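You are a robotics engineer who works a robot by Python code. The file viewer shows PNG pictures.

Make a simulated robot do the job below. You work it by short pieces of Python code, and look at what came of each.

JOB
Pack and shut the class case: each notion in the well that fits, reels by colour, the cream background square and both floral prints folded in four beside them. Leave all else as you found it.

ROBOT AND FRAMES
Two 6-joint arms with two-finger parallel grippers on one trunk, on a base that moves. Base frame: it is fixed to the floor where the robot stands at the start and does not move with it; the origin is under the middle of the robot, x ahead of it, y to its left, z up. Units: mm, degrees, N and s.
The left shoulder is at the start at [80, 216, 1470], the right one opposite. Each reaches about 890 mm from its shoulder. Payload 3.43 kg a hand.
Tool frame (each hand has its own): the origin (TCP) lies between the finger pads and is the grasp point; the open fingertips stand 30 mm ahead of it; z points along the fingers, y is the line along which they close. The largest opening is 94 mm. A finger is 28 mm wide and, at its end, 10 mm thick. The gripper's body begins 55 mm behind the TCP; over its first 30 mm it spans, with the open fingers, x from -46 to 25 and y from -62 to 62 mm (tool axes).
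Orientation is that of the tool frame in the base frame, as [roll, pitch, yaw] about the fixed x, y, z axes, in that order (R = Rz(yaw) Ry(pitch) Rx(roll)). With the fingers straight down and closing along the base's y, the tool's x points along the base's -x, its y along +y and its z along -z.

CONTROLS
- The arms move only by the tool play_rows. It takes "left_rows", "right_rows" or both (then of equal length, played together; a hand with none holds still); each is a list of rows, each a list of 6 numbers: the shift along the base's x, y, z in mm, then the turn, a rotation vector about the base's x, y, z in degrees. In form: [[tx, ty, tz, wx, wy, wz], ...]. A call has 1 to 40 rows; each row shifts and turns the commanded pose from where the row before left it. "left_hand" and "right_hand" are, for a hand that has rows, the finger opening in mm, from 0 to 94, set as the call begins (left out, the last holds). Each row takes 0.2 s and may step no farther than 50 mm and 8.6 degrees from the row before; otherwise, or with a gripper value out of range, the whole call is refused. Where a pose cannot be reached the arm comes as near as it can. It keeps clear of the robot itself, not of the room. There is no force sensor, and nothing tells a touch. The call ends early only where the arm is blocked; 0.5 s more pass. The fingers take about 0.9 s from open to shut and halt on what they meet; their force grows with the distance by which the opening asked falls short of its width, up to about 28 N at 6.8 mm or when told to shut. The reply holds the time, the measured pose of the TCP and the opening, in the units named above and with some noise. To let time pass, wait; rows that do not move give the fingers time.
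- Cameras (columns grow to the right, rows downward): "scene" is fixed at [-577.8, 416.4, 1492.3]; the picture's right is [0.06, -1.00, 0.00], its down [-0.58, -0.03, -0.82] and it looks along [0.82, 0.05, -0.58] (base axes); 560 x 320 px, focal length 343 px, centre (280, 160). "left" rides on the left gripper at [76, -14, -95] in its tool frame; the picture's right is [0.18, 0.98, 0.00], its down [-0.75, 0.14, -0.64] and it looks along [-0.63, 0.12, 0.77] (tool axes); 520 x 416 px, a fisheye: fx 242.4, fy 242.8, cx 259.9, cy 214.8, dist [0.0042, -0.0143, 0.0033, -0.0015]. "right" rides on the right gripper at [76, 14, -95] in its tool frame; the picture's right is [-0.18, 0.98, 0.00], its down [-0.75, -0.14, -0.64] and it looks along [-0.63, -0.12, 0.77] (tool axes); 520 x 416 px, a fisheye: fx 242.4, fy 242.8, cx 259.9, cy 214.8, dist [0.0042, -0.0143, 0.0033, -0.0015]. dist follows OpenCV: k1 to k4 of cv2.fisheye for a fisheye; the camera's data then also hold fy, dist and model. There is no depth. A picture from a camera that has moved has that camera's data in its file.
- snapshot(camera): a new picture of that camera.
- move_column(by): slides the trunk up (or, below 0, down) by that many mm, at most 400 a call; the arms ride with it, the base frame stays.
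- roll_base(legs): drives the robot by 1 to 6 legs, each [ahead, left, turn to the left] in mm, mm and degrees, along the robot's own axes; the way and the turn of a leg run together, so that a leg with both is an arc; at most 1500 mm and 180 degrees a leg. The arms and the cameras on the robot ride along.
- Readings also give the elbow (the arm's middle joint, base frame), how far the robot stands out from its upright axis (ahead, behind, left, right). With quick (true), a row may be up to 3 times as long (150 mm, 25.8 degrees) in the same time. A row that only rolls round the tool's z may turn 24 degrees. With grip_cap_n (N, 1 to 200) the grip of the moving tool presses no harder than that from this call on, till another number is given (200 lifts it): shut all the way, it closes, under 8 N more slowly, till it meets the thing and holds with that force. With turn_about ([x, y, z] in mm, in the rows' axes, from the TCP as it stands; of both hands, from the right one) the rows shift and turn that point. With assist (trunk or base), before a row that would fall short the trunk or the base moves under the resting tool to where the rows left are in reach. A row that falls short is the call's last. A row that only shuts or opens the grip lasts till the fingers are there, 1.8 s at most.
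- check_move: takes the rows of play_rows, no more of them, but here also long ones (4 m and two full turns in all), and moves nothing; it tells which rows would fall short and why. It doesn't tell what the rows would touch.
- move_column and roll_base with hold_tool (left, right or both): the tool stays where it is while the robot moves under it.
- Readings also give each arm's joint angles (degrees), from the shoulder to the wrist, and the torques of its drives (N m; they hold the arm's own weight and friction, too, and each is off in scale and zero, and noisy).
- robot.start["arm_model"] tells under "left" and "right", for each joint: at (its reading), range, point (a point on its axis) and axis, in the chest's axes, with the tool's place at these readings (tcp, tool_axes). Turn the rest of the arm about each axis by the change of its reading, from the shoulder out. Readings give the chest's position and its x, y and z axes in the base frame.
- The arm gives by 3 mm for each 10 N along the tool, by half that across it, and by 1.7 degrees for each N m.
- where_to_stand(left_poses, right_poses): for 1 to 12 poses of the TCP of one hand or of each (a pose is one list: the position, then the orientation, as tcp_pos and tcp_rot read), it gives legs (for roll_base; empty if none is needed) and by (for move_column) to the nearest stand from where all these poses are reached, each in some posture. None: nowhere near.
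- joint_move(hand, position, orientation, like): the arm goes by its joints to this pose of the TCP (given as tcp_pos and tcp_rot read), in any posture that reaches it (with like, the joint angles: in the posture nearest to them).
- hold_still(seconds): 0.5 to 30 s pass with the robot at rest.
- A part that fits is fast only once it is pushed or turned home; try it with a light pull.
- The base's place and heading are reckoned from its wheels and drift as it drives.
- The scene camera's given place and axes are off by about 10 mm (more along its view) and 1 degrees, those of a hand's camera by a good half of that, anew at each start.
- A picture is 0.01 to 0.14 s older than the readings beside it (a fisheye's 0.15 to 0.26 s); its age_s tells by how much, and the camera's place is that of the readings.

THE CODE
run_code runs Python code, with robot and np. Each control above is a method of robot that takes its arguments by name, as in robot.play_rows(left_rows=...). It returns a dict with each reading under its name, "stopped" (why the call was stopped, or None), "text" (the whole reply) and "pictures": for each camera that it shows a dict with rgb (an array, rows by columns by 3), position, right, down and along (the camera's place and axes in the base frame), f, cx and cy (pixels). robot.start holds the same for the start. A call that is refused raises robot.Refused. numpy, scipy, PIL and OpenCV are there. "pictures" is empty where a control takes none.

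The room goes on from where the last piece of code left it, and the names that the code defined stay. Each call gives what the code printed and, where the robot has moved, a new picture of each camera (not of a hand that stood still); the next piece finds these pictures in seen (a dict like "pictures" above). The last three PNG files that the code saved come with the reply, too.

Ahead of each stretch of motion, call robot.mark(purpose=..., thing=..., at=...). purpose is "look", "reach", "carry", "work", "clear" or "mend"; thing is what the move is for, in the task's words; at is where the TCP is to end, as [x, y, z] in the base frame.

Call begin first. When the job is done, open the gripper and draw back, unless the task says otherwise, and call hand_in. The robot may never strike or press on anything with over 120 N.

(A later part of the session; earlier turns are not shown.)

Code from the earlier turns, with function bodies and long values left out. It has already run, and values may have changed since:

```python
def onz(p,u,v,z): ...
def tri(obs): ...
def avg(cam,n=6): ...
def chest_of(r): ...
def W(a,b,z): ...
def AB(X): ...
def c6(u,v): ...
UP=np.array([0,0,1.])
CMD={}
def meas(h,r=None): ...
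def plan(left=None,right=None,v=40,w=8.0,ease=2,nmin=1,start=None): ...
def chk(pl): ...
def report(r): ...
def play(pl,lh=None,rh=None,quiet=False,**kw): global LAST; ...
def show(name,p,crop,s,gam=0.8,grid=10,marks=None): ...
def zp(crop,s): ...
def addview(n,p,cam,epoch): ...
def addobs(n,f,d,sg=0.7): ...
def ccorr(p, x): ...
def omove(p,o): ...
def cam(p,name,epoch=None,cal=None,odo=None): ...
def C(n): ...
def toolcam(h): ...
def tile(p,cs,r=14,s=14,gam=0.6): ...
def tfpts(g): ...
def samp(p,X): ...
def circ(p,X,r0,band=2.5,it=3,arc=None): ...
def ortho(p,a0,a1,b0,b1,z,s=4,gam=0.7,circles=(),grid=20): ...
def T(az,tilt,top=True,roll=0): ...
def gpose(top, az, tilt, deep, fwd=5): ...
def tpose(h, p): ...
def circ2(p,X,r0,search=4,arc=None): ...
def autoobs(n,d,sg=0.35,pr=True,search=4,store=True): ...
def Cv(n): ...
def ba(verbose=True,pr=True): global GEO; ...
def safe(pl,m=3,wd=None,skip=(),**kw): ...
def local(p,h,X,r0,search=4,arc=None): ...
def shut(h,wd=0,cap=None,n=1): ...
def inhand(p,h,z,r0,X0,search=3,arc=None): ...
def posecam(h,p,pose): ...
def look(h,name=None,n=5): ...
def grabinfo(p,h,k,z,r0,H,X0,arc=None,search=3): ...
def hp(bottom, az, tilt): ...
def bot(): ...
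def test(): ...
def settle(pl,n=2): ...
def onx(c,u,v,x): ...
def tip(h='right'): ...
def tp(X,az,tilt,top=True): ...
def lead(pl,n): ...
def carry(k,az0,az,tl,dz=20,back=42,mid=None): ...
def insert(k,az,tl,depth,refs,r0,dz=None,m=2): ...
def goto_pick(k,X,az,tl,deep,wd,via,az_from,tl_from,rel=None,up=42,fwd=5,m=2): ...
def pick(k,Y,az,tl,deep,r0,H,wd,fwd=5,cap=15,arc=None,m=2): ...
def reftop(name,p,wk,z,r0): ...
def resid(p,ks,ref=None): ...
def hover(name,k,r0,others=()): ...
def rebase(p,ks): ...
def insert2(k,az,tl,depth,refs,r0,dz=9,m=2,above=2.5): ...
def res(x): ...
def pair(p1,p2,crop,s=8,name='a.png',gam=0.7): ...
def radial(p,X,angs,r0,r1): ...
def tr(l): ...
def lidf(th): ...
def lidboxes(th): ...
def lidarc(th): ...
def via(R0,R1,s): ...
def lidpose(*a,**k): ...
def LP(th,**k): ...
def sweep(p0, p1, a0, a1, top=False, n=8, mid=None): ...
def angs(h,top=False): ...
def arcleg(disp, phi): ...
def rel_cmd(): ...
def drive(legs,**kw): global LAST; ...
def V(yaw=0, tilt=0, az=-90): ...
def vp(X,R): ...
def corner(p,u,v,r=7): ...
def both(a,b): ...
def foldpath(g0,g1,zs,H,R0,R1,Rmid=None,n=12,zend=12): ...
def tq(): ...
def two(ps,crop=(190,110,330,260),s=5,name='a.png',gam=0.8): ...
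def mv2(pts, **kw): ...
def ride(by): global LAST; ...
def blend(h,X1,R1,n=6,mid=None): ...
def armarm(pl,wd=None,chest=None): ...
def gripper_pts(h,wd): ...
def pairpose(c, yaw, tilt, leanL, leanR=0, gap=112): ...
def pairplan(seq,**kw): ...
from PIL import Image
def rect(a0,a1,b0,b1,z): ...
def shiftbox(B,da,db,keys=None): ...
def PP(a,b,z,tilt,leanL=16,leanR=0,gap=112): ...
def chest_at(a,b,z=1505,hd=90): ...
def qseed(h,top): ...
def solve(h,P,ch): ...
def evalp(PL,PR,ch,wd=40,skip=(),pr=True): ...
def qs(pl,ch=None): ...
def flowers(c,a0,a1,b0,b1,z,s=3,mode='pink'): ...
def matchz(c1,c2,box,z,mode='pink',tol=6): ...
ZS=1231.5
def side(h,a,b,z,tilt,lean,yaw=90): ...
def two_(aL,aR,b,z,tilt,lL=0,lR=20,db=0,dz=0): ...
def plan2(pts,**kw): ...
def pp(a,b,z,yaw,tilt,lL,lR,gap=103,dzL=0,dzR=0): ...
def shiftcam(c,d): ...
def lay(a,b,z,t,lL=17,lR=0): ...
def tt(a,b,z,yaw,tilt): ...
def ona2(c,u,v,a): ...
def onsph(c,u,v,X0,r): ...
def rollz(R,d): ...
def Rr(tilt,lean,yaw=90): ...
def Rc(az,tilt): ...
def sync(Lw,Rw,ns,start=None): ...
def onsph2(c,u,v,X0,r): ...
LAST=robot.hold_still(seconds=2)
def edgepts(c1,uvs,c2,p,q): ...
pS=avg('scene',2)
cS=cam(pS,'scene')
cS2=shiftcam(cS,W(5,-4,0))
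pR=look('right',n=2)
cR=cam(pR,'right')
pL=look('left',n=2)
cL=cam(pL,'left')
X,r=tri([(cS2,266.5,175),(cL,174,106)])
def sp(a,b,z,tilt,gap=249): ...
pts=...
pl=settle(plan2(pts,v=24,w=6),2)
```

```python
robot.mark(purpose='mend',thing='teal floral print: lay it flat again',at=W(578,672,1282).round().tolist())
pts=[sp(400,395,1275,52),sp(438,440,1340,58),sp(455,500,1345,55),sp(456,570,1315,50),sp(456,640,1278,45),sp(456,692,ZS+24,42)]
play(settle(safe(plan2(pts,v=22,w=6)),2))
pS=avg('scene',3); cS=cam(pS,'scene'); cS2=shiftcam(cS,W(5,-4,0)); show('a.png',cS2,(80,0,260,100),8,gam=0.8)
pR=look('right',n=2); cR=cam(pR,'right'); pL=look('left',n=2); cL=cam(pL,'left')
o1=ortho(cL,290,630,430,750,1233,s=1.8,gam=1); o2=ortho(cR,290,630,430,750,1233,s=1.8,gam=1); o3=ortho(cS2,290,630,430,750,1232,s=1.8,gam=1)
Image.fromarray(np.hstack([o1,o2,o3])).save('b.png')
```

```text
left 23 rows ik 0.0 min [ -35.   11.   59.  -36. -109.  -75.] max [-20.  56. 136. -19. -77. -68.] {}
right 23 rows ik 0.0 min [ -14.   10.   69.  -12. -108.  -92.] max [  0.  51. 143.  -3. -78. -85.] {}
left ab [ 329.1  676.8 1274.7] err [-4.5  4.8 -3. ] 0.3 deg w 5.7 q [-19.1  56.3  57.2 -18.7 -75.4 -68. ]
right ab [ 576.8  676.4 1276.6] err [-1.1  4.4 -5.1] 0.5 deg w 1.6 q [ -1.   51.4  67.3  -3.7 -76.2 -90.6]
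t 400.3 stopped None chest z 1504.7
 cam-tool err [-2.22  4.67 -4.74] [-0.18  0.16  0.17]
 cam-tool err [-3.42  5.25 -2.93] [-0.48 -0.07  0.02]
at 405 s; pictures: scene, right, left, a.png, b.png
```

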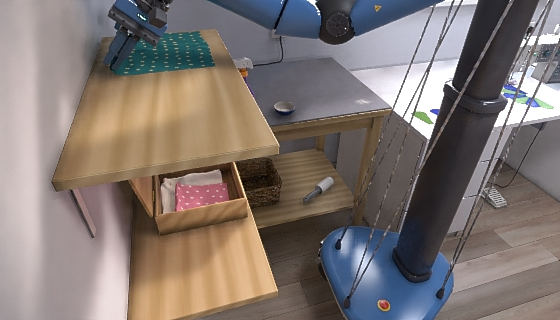

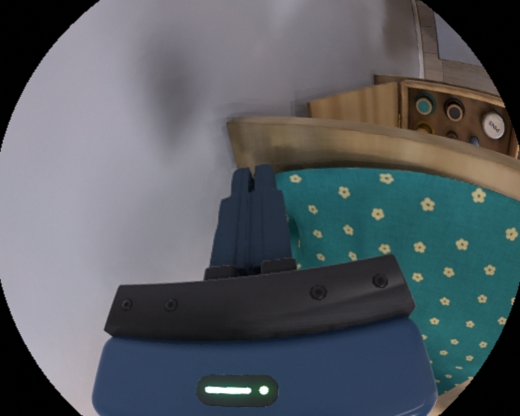

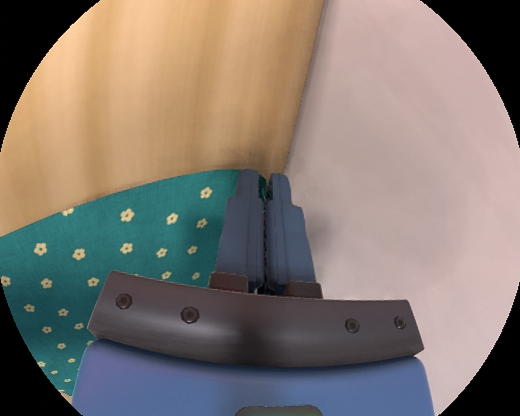

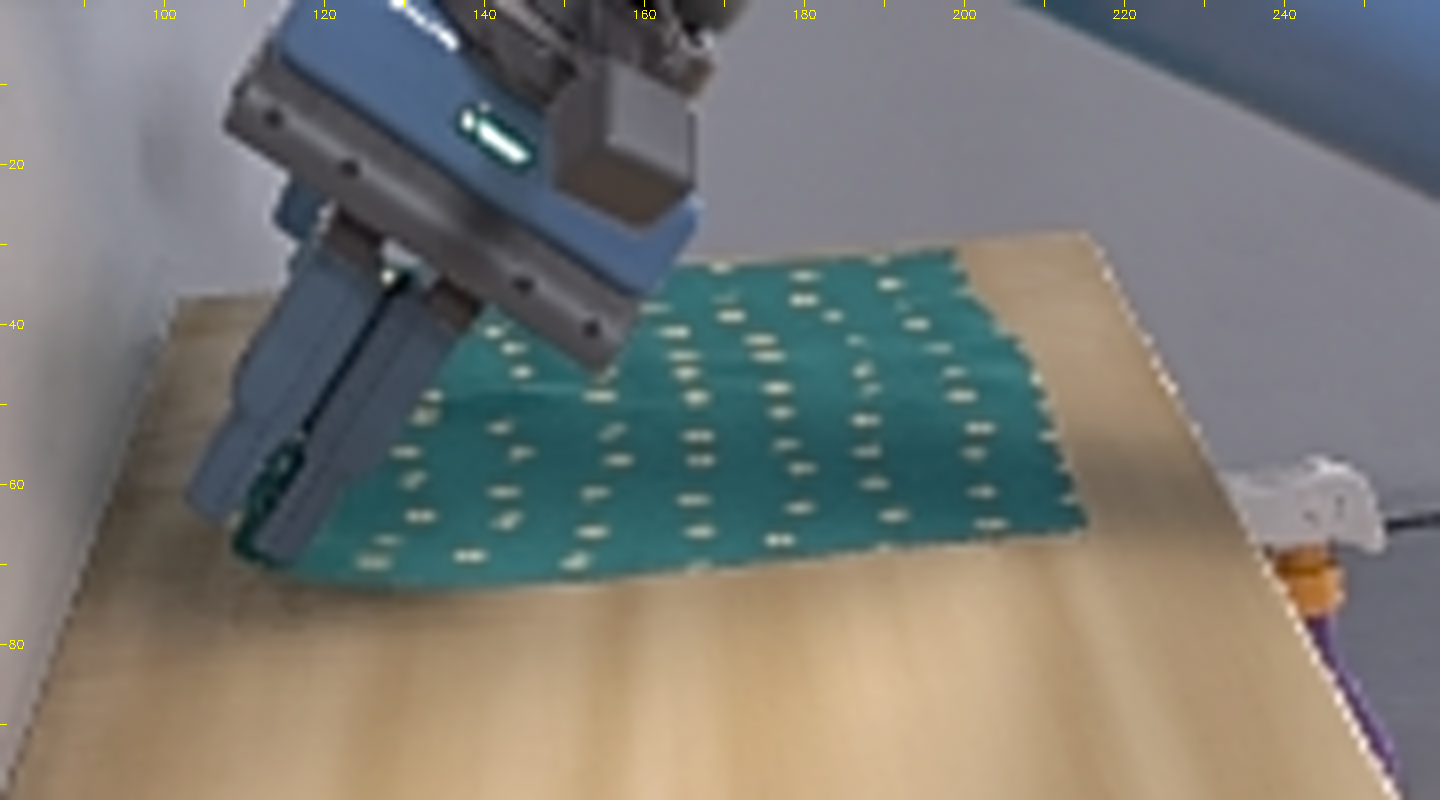

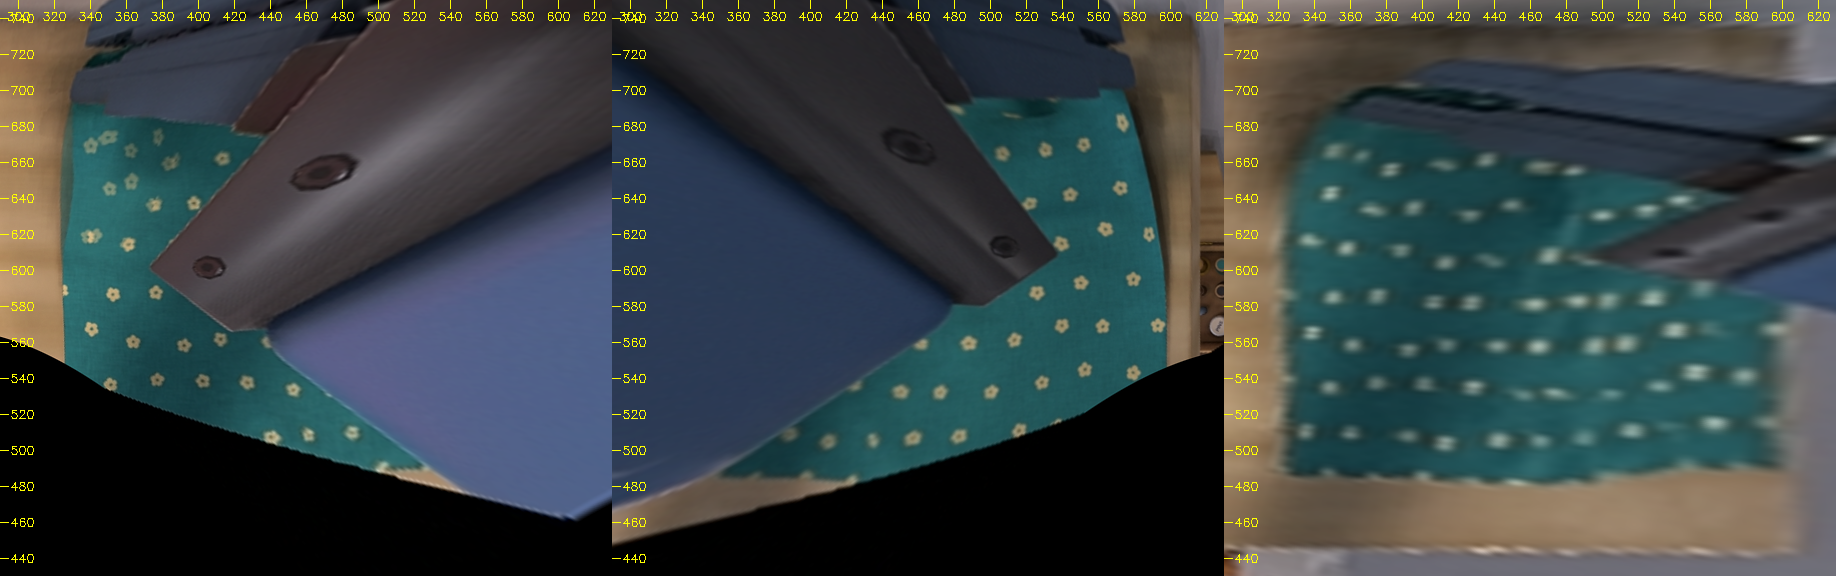

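```python
robot.mark(purpose='work',thing='teal floral print: first fold',at=W(578,494,1275).round().tolist())
pts=[sp(456,664,ZS+54,39),sp(456,616,ZS+86,36),sp(456,565,ZS+60,36),sp(456,532,ZS+32,36)]
pl=settle(plan2(pts,v=18,w=6),2); qs(pl); play(safe(pl))
pS=avg('scene',3); cS=cam(pS,'scene'); cS2=shiftcam(cS,W(5,-4,0)); show('a.png',cS2,(110,0,270,90),9,gam=0.8)
pR=look('right',n=2); cR=cam(pR,'right'); pL=look('left',n=2); cL=cam(pL,'left')
o1=ortho(cL,290,630,430,680,1233,s=2.4,gam=1); o2=ortho(cR,290,630,430,680,1233,s=2.4,gam=1)
Image.fromarray(np.hstack([o1,o2])).save('b.png')
```

```text
left [-78, -81, -85, -89, -93, -97, -100, -102, -103, -104, -105, -105, -105, -105, -105, -105]
right [-79, -82, -86, -90, -94, -98, -102, -103, -104, -105, -106, -106, -106, -106, -106, -106]
left 16 rows ik 0.0 min [ -26.   39.   59.  -21. -105.  -73.] max [-20.  56.  99. -18. -78. -68.] {}
right 16 rows ik 0.0 min [  -1.   35.   69.   -4. -106.  -93.] max [ -0.  51. 108.  -4. -79. -91.] {}
left ab [ 330.3  520.3 1283.7] err [-3.3  5.9 -4. ] 0.4 deg w 5.7 q [ -25.3   39.    97.4  -20.5 -104.9  -71.3]
right ab [ 576.4  519.4 1286.9] err [-1.5  4.9 -4.8] 0.2 deg w 1.6 q [  -0.3   34.5  107.    -3.3 -105.1  -92.9]
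t 409.6 stopped None chest z 1504.7
 cam-tool err [-0.23  3.68 -4.27] [0.2  0.33 0.15]
 cam-tool err [-3.1   3.73 -3.77] [-0.39  0.09  0.04]
at 414 s; pictures: scene, right, left, a.png, b.png
```

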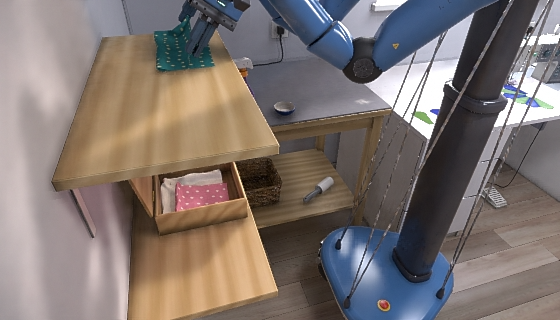

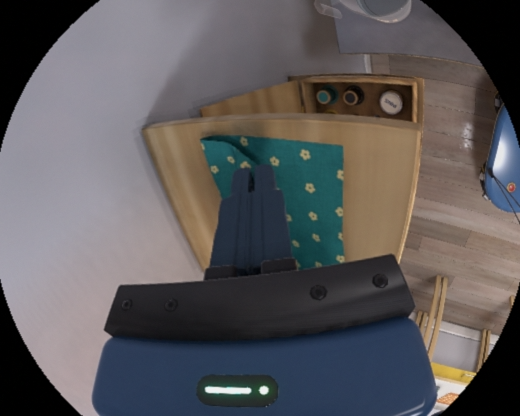

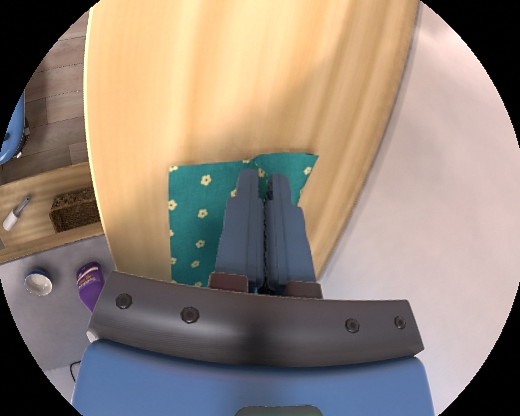

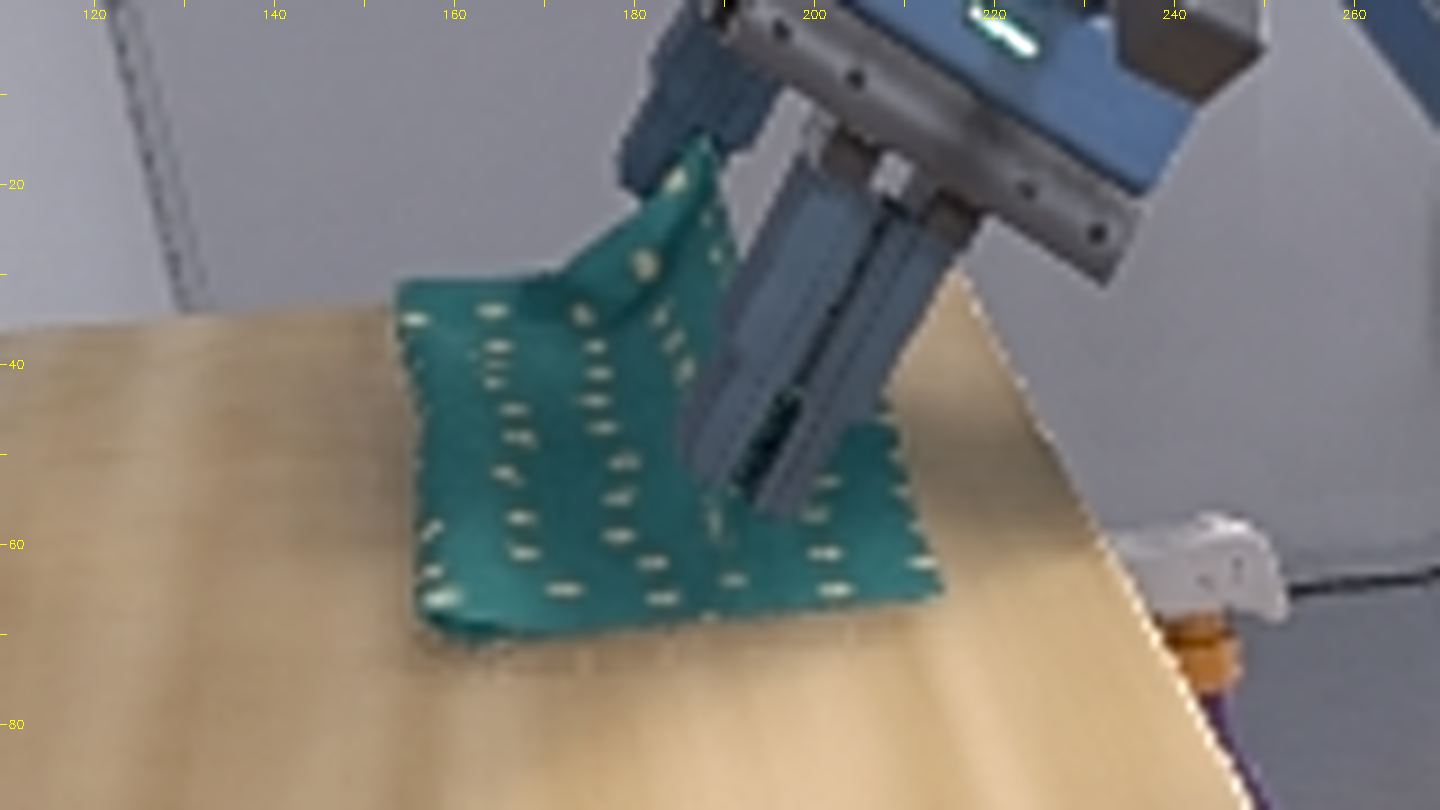

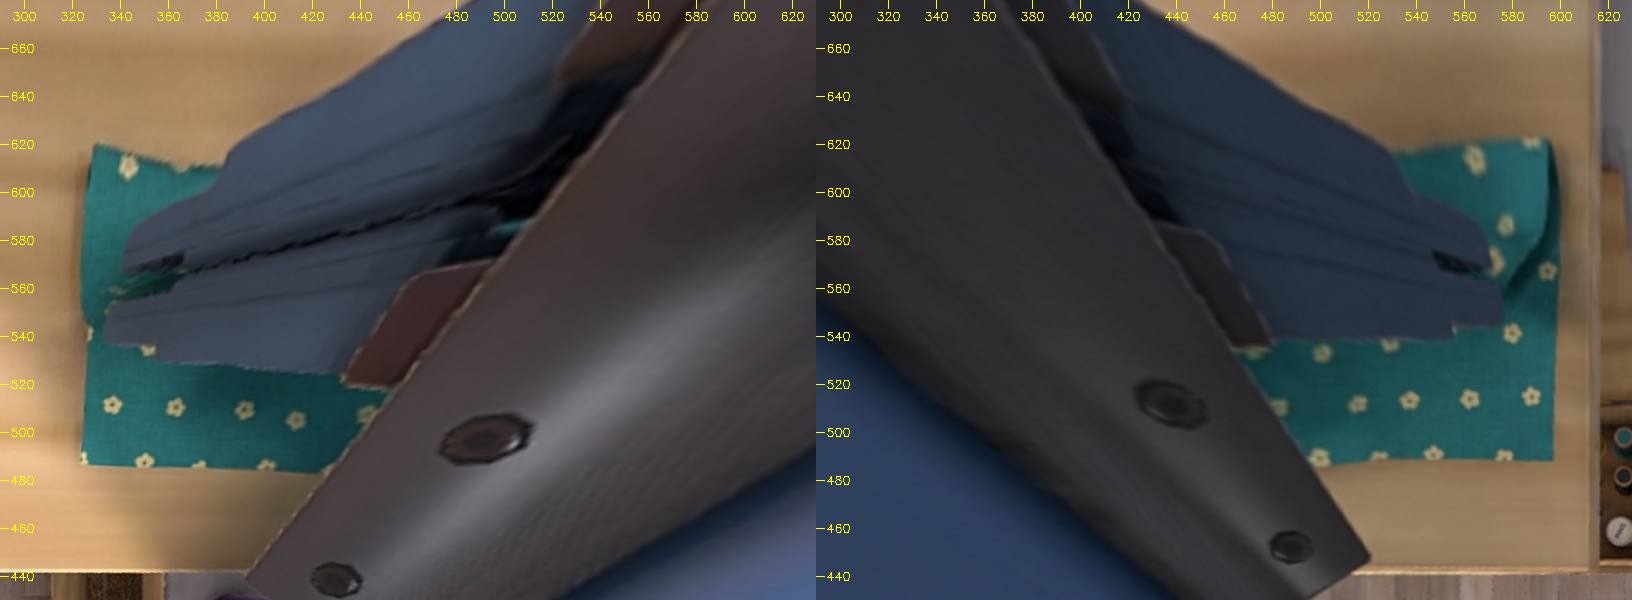

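```python
play(settle(safe(plan2([sp(456,517,ZS+17,37)],v=10)),1),quiet=True)
play({h:[CMD[h]] for h in CMD},lh=14,rh=14,quiet=True)
robot.mark(purpose='reach',thing='teal floral print: middle of the doubled strip',at=W(461,485,1262).round().tolist())
play(settle(safe(plan2([sp(456,509,ZS+30,37),sp(456,498,ZS+50,41),sp(456,492,ZS+62,44)],v=14,ease=1)),2))
pS=avg('scene',3); cS=cam(pS,'scene'); cS2=shiftcam(cS,W(5,-4,0)); show('a.png',cS2,(110,0,270,90),9,gam=0.8)
pR=look('right',n=2); cR=cam(pR,'right'); pL=look('left',n=2); cL=cam(pL,'left')
o1=ortho(cL,290,630,430,680,1233,s=2.4,gam=.8); o2=ortho(cR,290,630,430,680,1233,s=2.4,gam=.8)
Image.fromarray(np.hstack([o1,o2])).save('b.png')
```

```text
left 5 rows ik 0.0 min [ -27.   35.   99.  -22. -105.  -71.] max [ -26.   38.  102.  -21. -105.  -71.] {'upper': (10, 'grip', 4)}
right 5 rows ik 0.0 min [  -0.   31.  108.   -4. -106.  -93.] max [  -0.   34.  112.   -4. -105.  -93.] {}
left 5 rows ik 0.0 min [ -30.   33.  103.  -27. -107.  -72.] max [ -27.   35.  112.  -22. -106.  -71.] {'upper': (13, 'grip', 0)}
right 5 rows ik 0.0 min [  -0.   29.  112.   -4. -108.  -93.] max [   0.   31.  122.   -3. -106.  -93.] {}
left ab [ 330.4  476.  1311.2] err [-3.2  4.8 -3.8] 0.4 deg w 13.8 q [ -29.1   33.4  111.2  -26.  -105.7  -72.3]
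right ab [ 576.4  475.6 1313. ] err [-1.5  4.3 -6. ] 0.2 deg w 13.7 q [   0.    28.7  121.2   -3.1 -105.6  -93.1]
t 419.4 stopped None chest z 1504.7
 cam-tool err [-1.69  5.36 -5.2 ] [ 0.05 -0.18  0.17]
 cam-tool err [-3.13  4.45 -2.49] [-0.24 -0.22 -0.01]
at 419 s; pictures: scene, right, left, a.png, b.png
```

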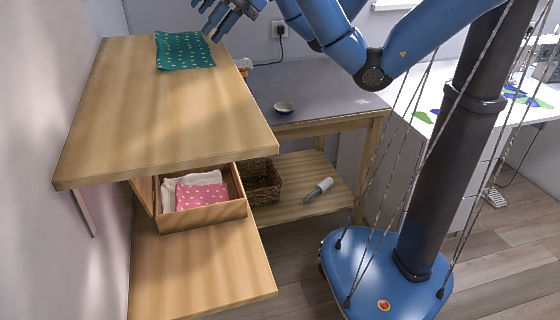

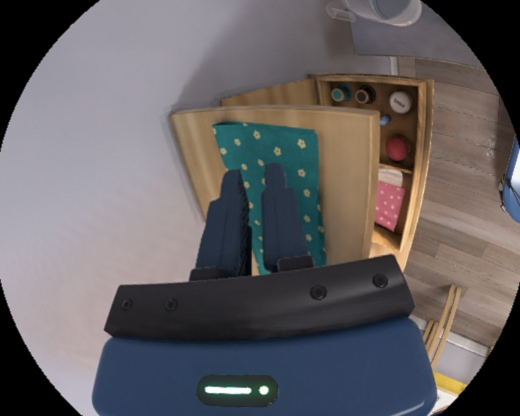

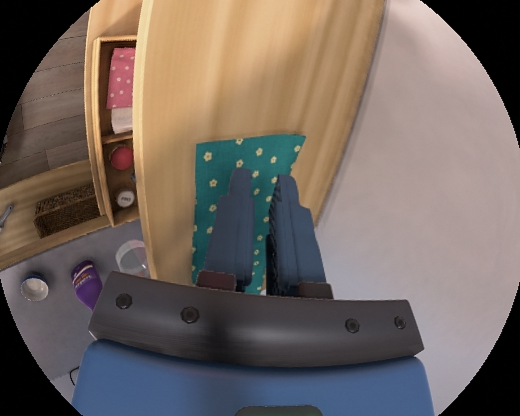

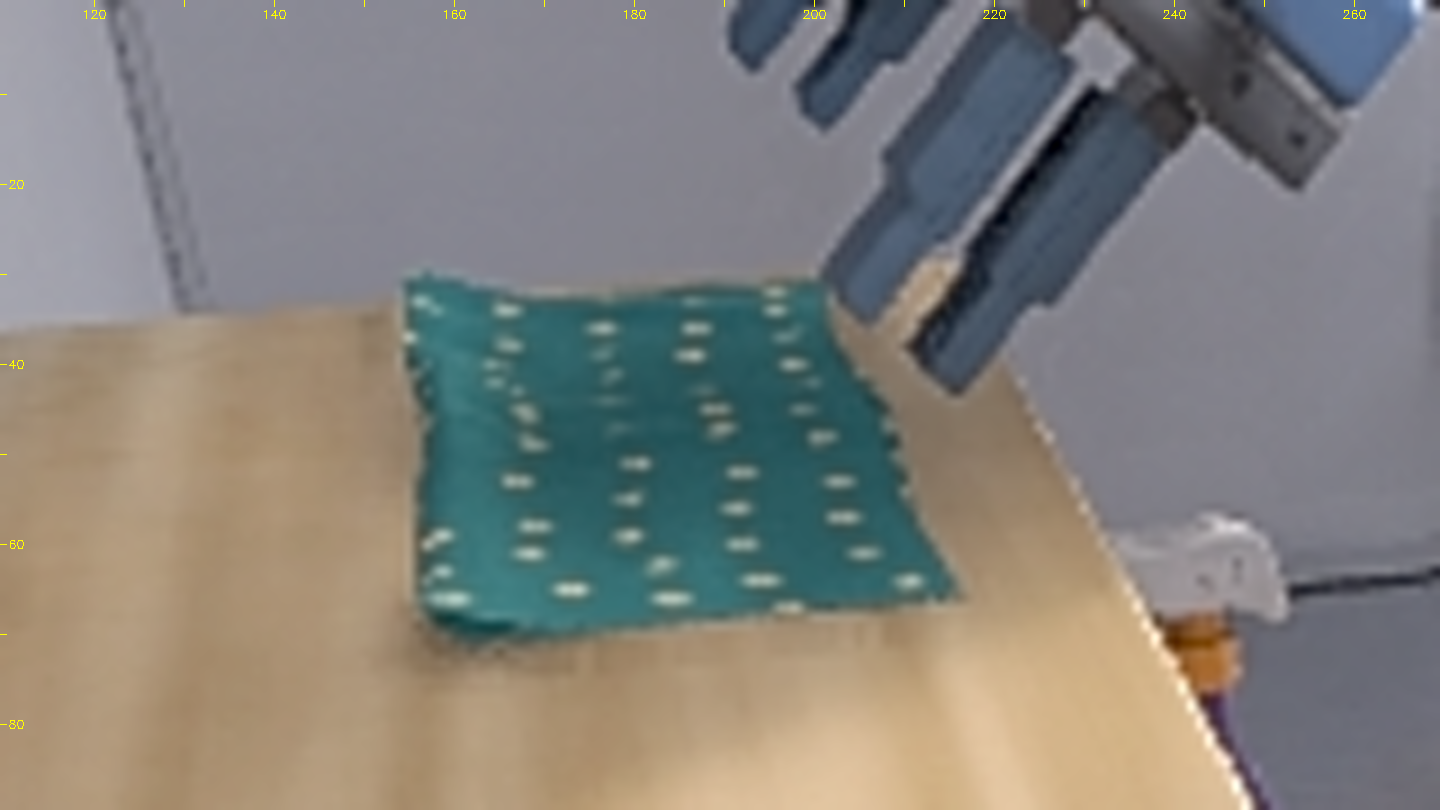

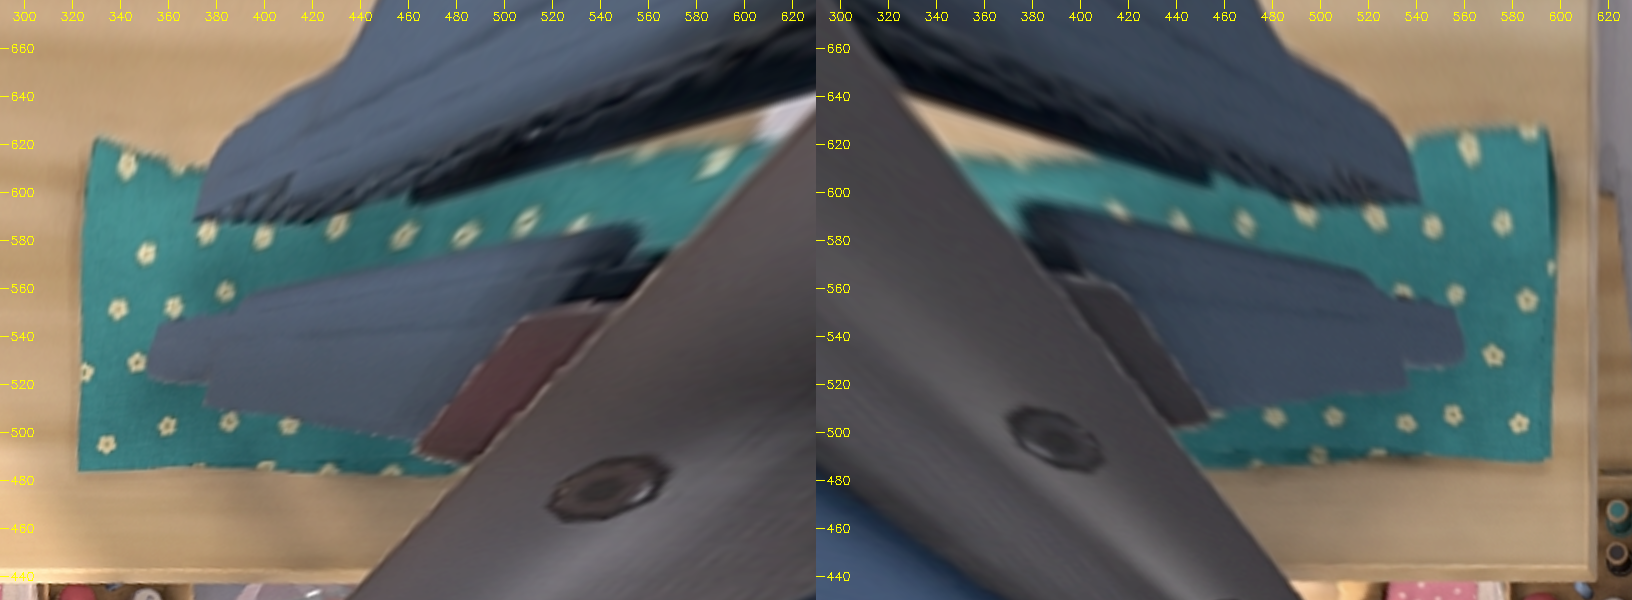

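```python
RLf=T(0,17,True); RRn=T(4,52,False)
evalp(vp(W(460,607,ZS+5),RLf),vp(W(460,516,ZS+10),RRn),chest_of(LAST))
pl=settle(plan(left=blend('left',W(460,605,ZS+32),RLf,6,UP*6),right=blend('right',W(460,507,ZS+30),RRn,6,UP*2),v=40,w=8.5),2)
aa=armarm(pl,wd={'left':40,'right':40}); print([x[0] for x in aa]); safe(pl,wd={'left':40,'right':40}); chk(pl)
if min(x[0] for x in aa)>=15:
    play(pl,lh=40,rh=40); tq()
    pL=look('left'); pR=look('right'); cL=cam(pL,'left'); cR=cam(pR,'right')
    o1=ortho(cL,290,630,440,640,1234,s=4,gam=.7); Image.fromarray(o1).save('b.png'); show('a.png',cR,(60,100,460,220),4,gam=.6)
```

```text
L ([-28, 75, 25, -9, -85, -149], 0.0, {'upper': (50, 'grip'), 'wall': (78, 'grip')}) 
  R ([-12, 20, 118, -4, -86, 4], 0.0, {'upper': (31, 'grip'), 'wall': (257, 'grip')})  armarm 38
[124, 118, 108, 91, 75, 60, 49, 42, 37, 37, 35, 28, 32, 36, 36, 36]
left 16 rows ik 0.0 min [ -30.   34.   29.  -26. -106. -150.] max [-27.  75. 111.  -9. -89. -74.] {}
right 16 rows ik 0.0 min [ -13.   21.  120.   -5. -107.  -91.] max [ -0.  29. 122.  -1. -90.   4.] {}
every row is in reach
left ab [ 458.1  602.  1290. ] err [-1.9  5.8 -2.2] 0.3 deg w 39.8 q [ -28.1   77.4   23.4   -8.7  -86.4 -149.8]
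right ab [ 461.3  487.6 1274.3] err [-0.3  4.2 -5.7] 0.2 deg w 39.7 q [-12.7  21.2 119.2  -4.5 -88.6   3.5]
t 422.9 stopped None chest z 1504.7
[[1.2, 35.2, 6.0, -0.5, 0.2, 0.3], [-0.2, 12.3, 4.4, -0.2, 1.4, -0.0]]
 cam-tool err [-1.15  3.97 -3.86] [-0.21  0.26 -0.24]
 cam-tool err [-1.53  5.46 -5.73] [ 0.02 -0.08  0.19]
at 423 s; pictures: scene, right, left, b.png, a.png
```

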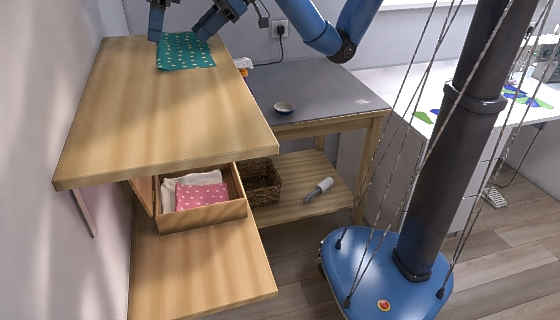

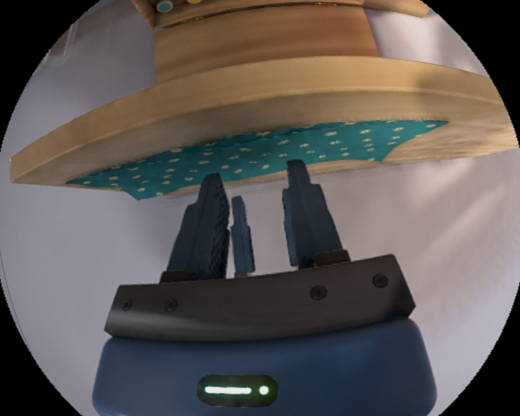

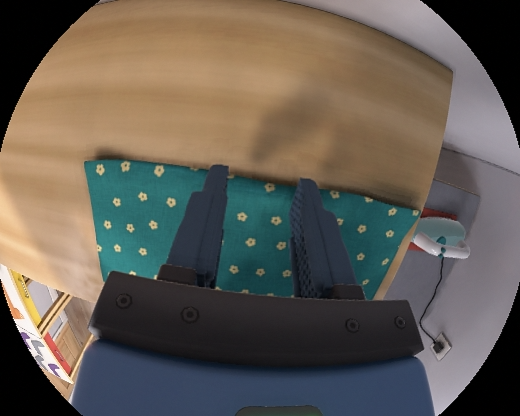

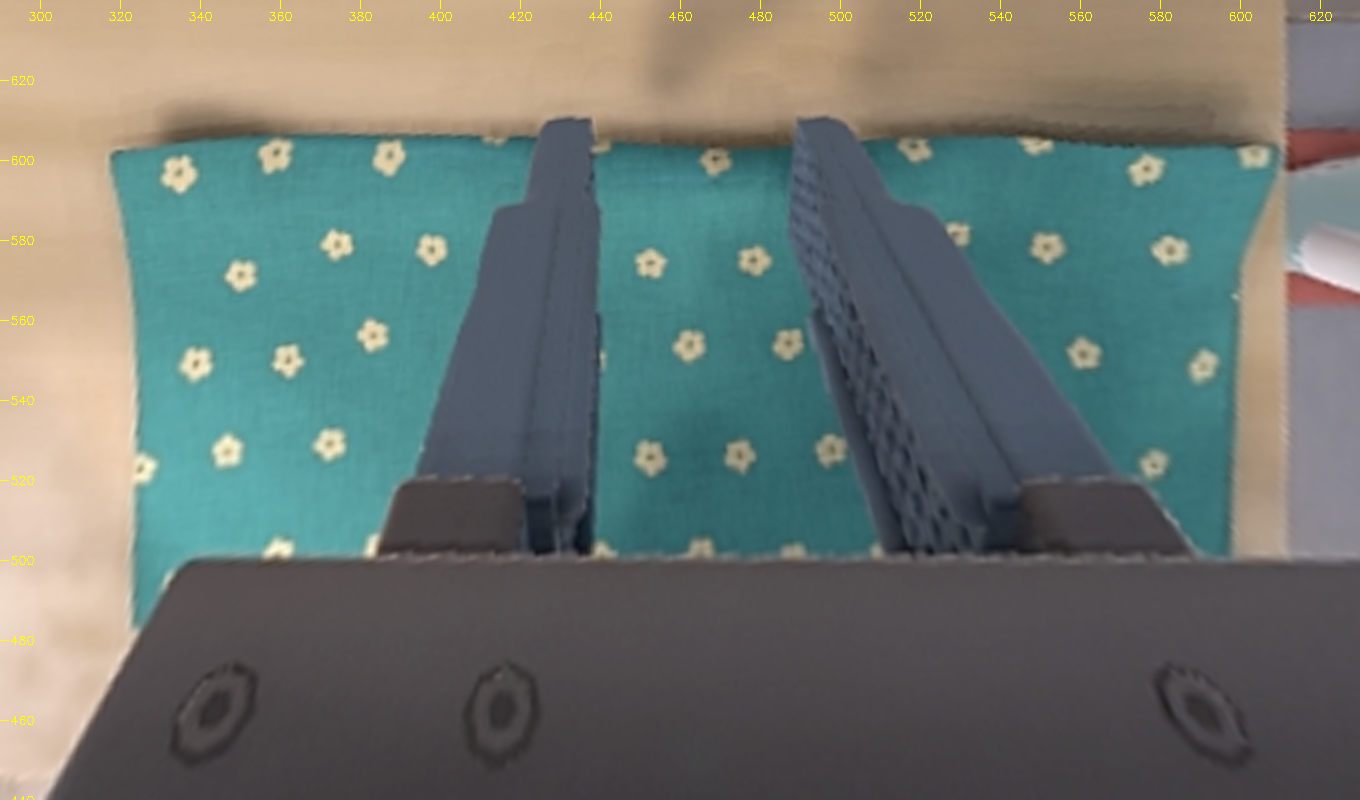

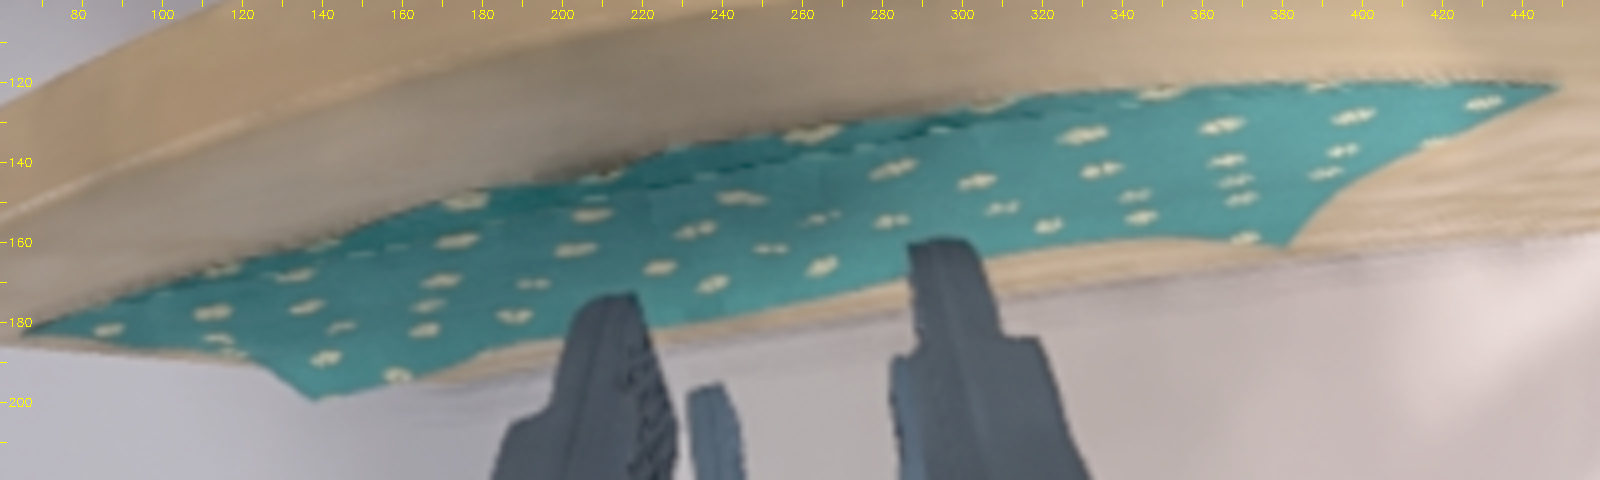

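```python
e0={h:AB(meas(h)[0]-CMD[h][0]) for h in CMD}
pl=plan(right=[vp(W(460.5,513,ZS+17),RRn),(*vp(W(460.5,514.5,ZS+10.4),RRn),4)],left=[vp(W(460.5,603,ZS+11),RLf),(*vp(W(460.5,603,ZS+3.4),RLf),4)],v=12)
play(settle(safe(pl,m=-4),1)); tq(); d={h:AB(meas(h)[0]-CMD[h][0])-e0[h] for h in CMD}; print(d)
if min(d['left'][2],d['right'][2])>1.8:
    robot.mark(purpose='work',thing='teal floral print: second fold',at=W(420,430,1370).round().tolist())
    play({h:[CMD[h]] for h in CMD},lh=0,rh=0)
```

```text
left 6 rows ik 0.0 min [ -28.   73.   29.   -9.  -89. -150.] max [ -28.   75.   30.   -9.  -87. -149.] {'upper': (0, 'grip', 5)}
right 6 rows ik 0.0 min [-13.  20. 118.  -5. -89.   4.] max [-12.  21. 120.  -4. -86.   4.] {'upper': (1, 'grip', 4)}
left ab [ 458.2  599.7 1263.5] err [-2.3  5.5 -0.1] 0.2 deg w 39.8 q [ -28.1   75.4   23.1   -8.8  -83.8 -149.2]
right ab [ 461.   493.5 1261.2] err [-1.2  2.6  0.8] 0.6 deg w 39.7 q [-12.4  20.  117.   -4.3 -84.5   3.7]
t 424.4 stopped None chest z 1504.6
[[2.1, 30.4, 4.1, -0.4, 0.0, 0.2], [-0.2, 7.2, 0.9, -0.1, -0.3, 0.0]]
{'left': array([-0.4, -0.3,  2.1]), 'right': array([-0.8, -1.6,  6.5])}
left ab [ 458.   599.3 1263.6] err [-2.5  5.1  0. ] 0.2 deg w 2.2 q [ -28.1   76.1   21.5   -8.5  -83.3 -149.2]
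right ab [ 459.9  493.1 1262.2] err [-2.2  2.2  1.8] 0.7 deg w 2.4 q [-12.6  20.1 116.9  -4.6 -84.6   3.8]
t 429.5 stopped None chest z 1504.4
at 430 s; pictures: scene, right, left
```

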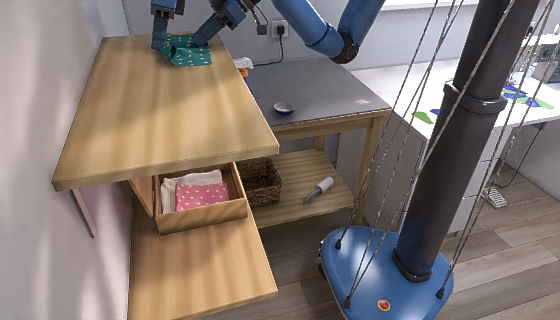

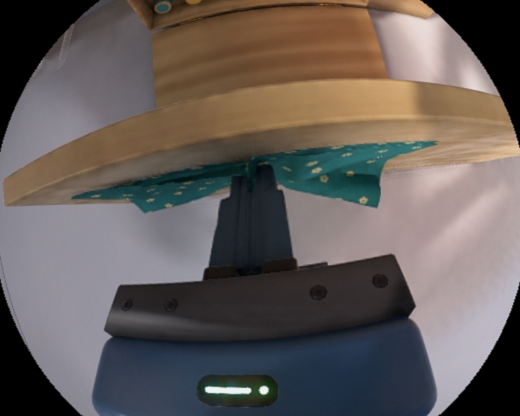

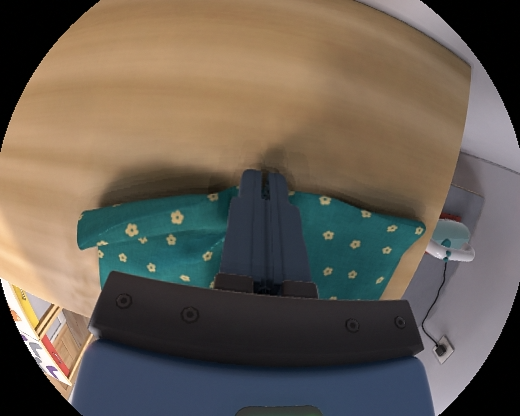

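```python
G=89
pl=plan2([pp(460,558,ZS+12,1,0,-17,52,G,5,11),pp(458,553,ZS+40,5,4,-18,52,G,5,10)],v=12)
aa=[x[0] for x in armarm(pl)]; print(aa)
if min(aa)>10: play(settle(safe(pl,m=-4),2))
pS=avg('scene',3); cS=cam(pS,'scene'); show('a.png',cS,(120,0,260,90),10)
pL=look('left',n=2); pR=look('right',n=2); cL=cam(pL,'left'); cR=cam(pR,'right')
show('b.png',cR,(80,80,440,220),4.4,gam=.55); show('c.png',cL,(80,150,440,300),4.4,gam=.6)
```

```text
[34, 29, 26, 21, 19, 18]
left 6 rows ik 0.0 min [ -28.   70.   27.   -9.  -95. -149.] max [ -28.   74.   43.   -7.  -86. -145.] {'upper': (3, 'grip', 0)}
right 6 rows ik 0.0 min [-14.  20. 118.  -7. -93.  -0.] max [-13.  24. 120.  -5. -86.   6.] {'upper': (3, 'grip', 0)}
left ab [ 450.3  593.6 1301.8] err [-2.6  5.6 -3.2] 0.4 deg w 2.4 q [ -27.4   70.1   41.2   -7.2  -94.5 -145.9]
right ab [ 460.7  489.5 1296.1] err [-1.9  4.5 -3.8] 0.2 deg w 2.3 q [-13.6  23.8 119.8  -7.3 -91.8   0.3]
t 431.2 stopped None chest z 1505.1
 cam-tool err [-3.02  5.08 -3.46] [-0.31  0.31 -0.16]
 cam-tool err [-3.33  4.01 -4.95] [-0.   -0.12 -0.28]
at 431 s; pictures: scene, right, left, a.png, b.png, c.png
```

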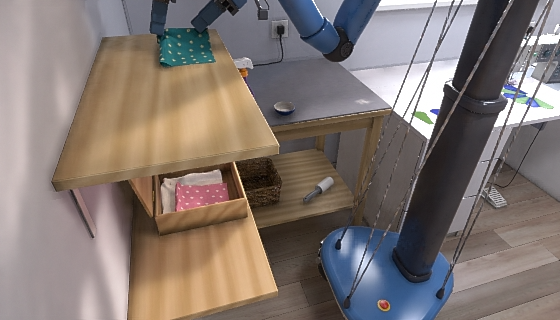

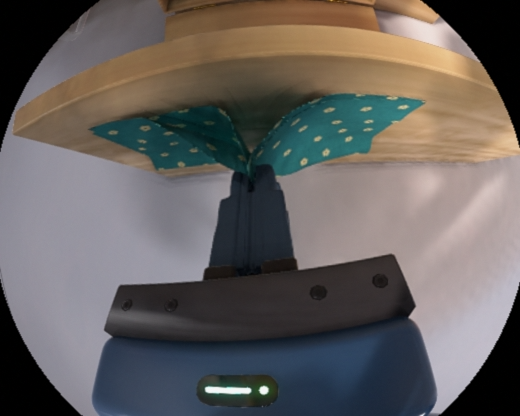

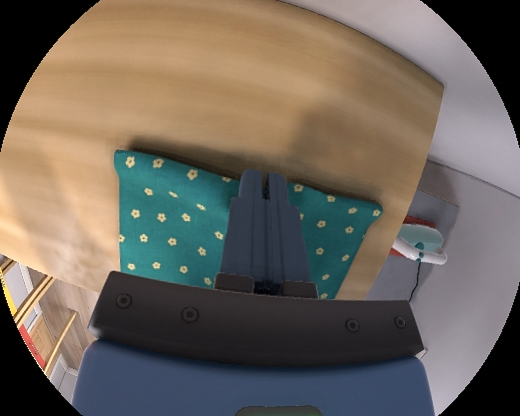

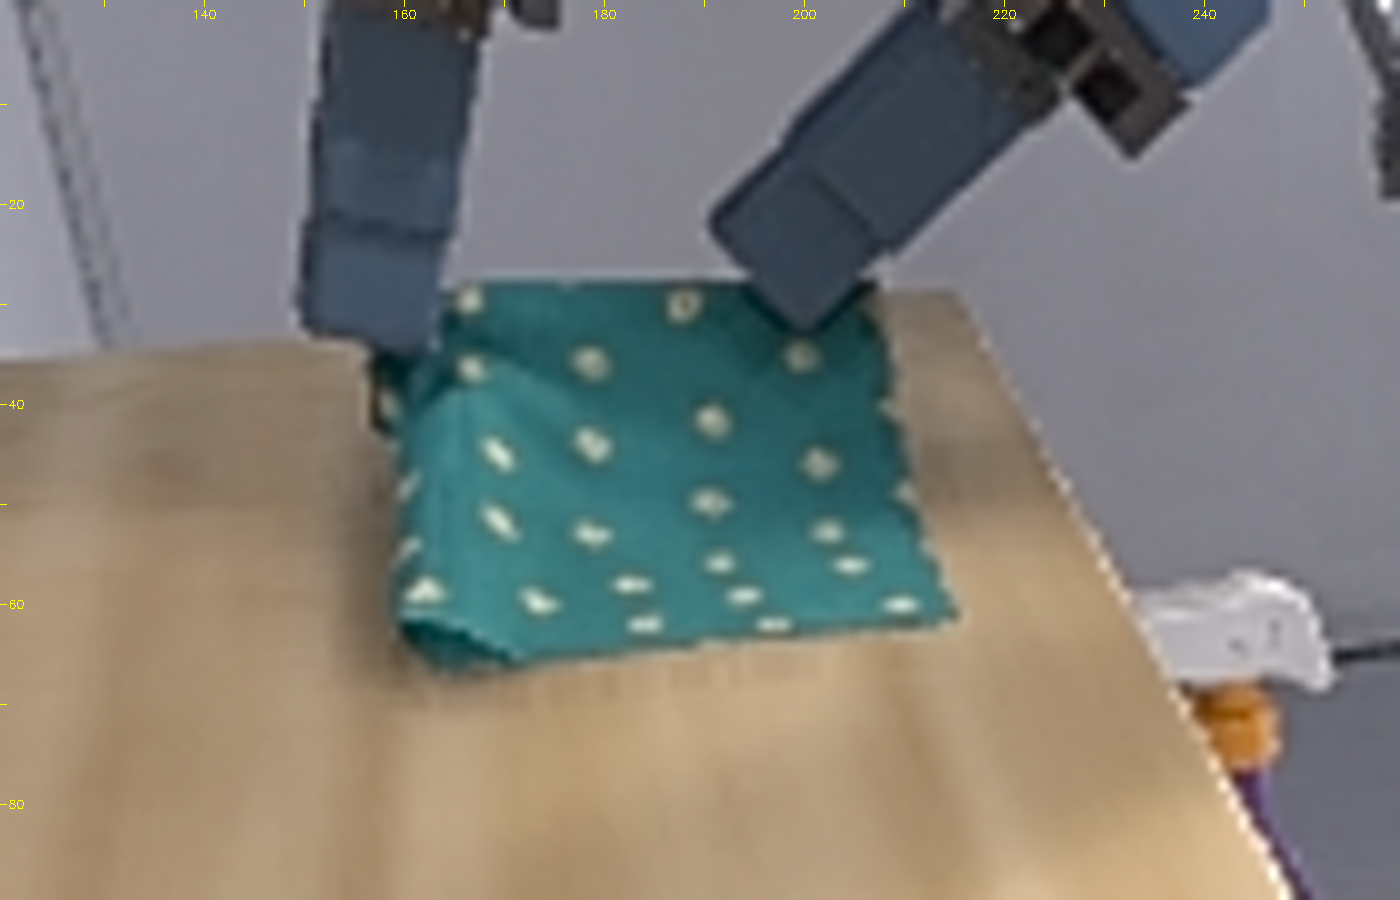

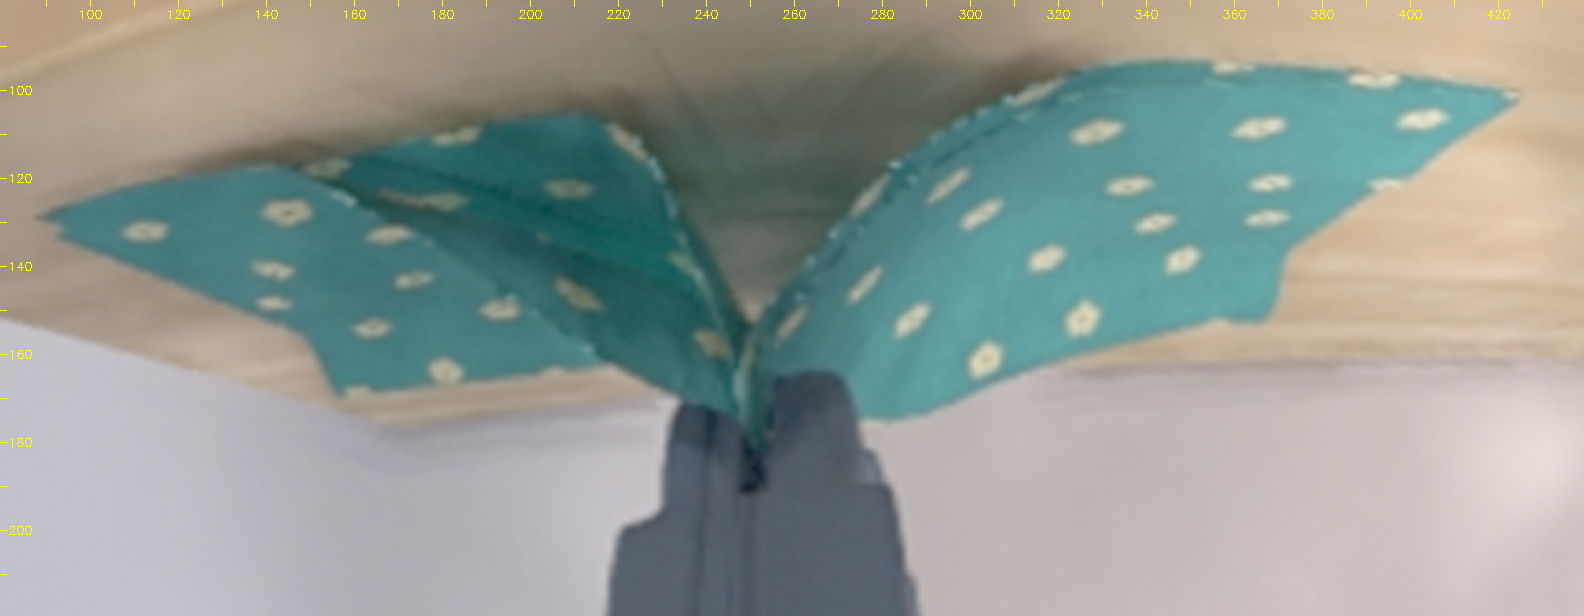

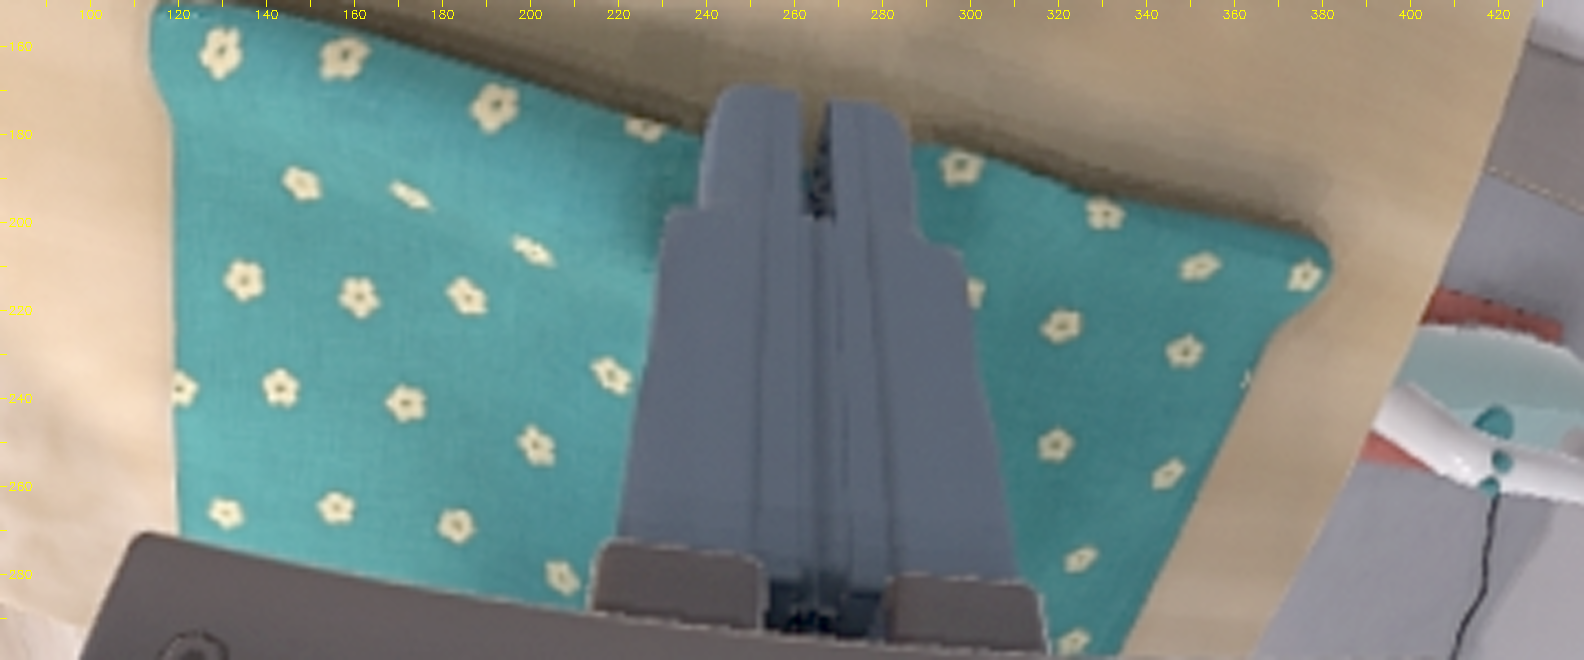

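```python
robot.mark(purpose='carry',thing='teal floral print, folded in four',at=W(385,600,925).round().tolist())
pts=[pp(446,532,ZS+100,22,24,-18,50,G,3,7),pp(408,472,ZS+136,54,51,-8,35,G,1,4),pp(350,398,ZS+108,82,60,0,22,G,0,2)]
pl=settle(plan2(pts,v=26,w=6),2); qs(pl); aa=[x[0] for x in armarm(pl)]; print(aa); safe(pl); chk(pl)
if min(aa)>12: play(pl)
pS=avg('scene',2); cS=cam(pS,'scene'); show('a.png',cS,(170,0,330,120),8)
```

```text
left [-97, -99, -102, -103, -104, -105, -106, -106, -106, -106, -105, -104, -104, -104, -103, -102, -101, -101, -101, -101]
right [-93, -94, -96, -98, -100, -101, -102, -102, -103, -103, -104, -104, -105, -104, -102, -100, -98, -98, -98, -98]
[17, 18, 23, 30, 34, 39, 37, 35, 34, 34, 35, 36, 35, 35, 34, 33, 32, 32, 32, 32]
left 20 rows ik 0.0 min [ -32.   18.   47.  -23. -106. -145.] max [-23.  68. 141.   2. -97. -81.] {}
right 20 rows ik 0.0 min [ -21.   15.  121.   -7. -105.  -77.] max [-13.  28. 146.  -1. -93.  -1.] {}
every row is in reach
left ab [ 301.1  383.2 1351.2] err [-1.2  4.7 -3.3] 0.4 deg w 2.0 q [ -30.8   18.5  140.   -22.2 -100.6  -80.6]
right ab [ 400.8  370.7 1350.5] err [-1.   4.3 -4.9] 0.3 deg w 2.3 q [-21.1  14.4 144.5  -0.8 -96.3 -77.3]
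t 435.4 stopped None chest z 1505.1
at 437 s; pictures: scene, right, left, a.png
```

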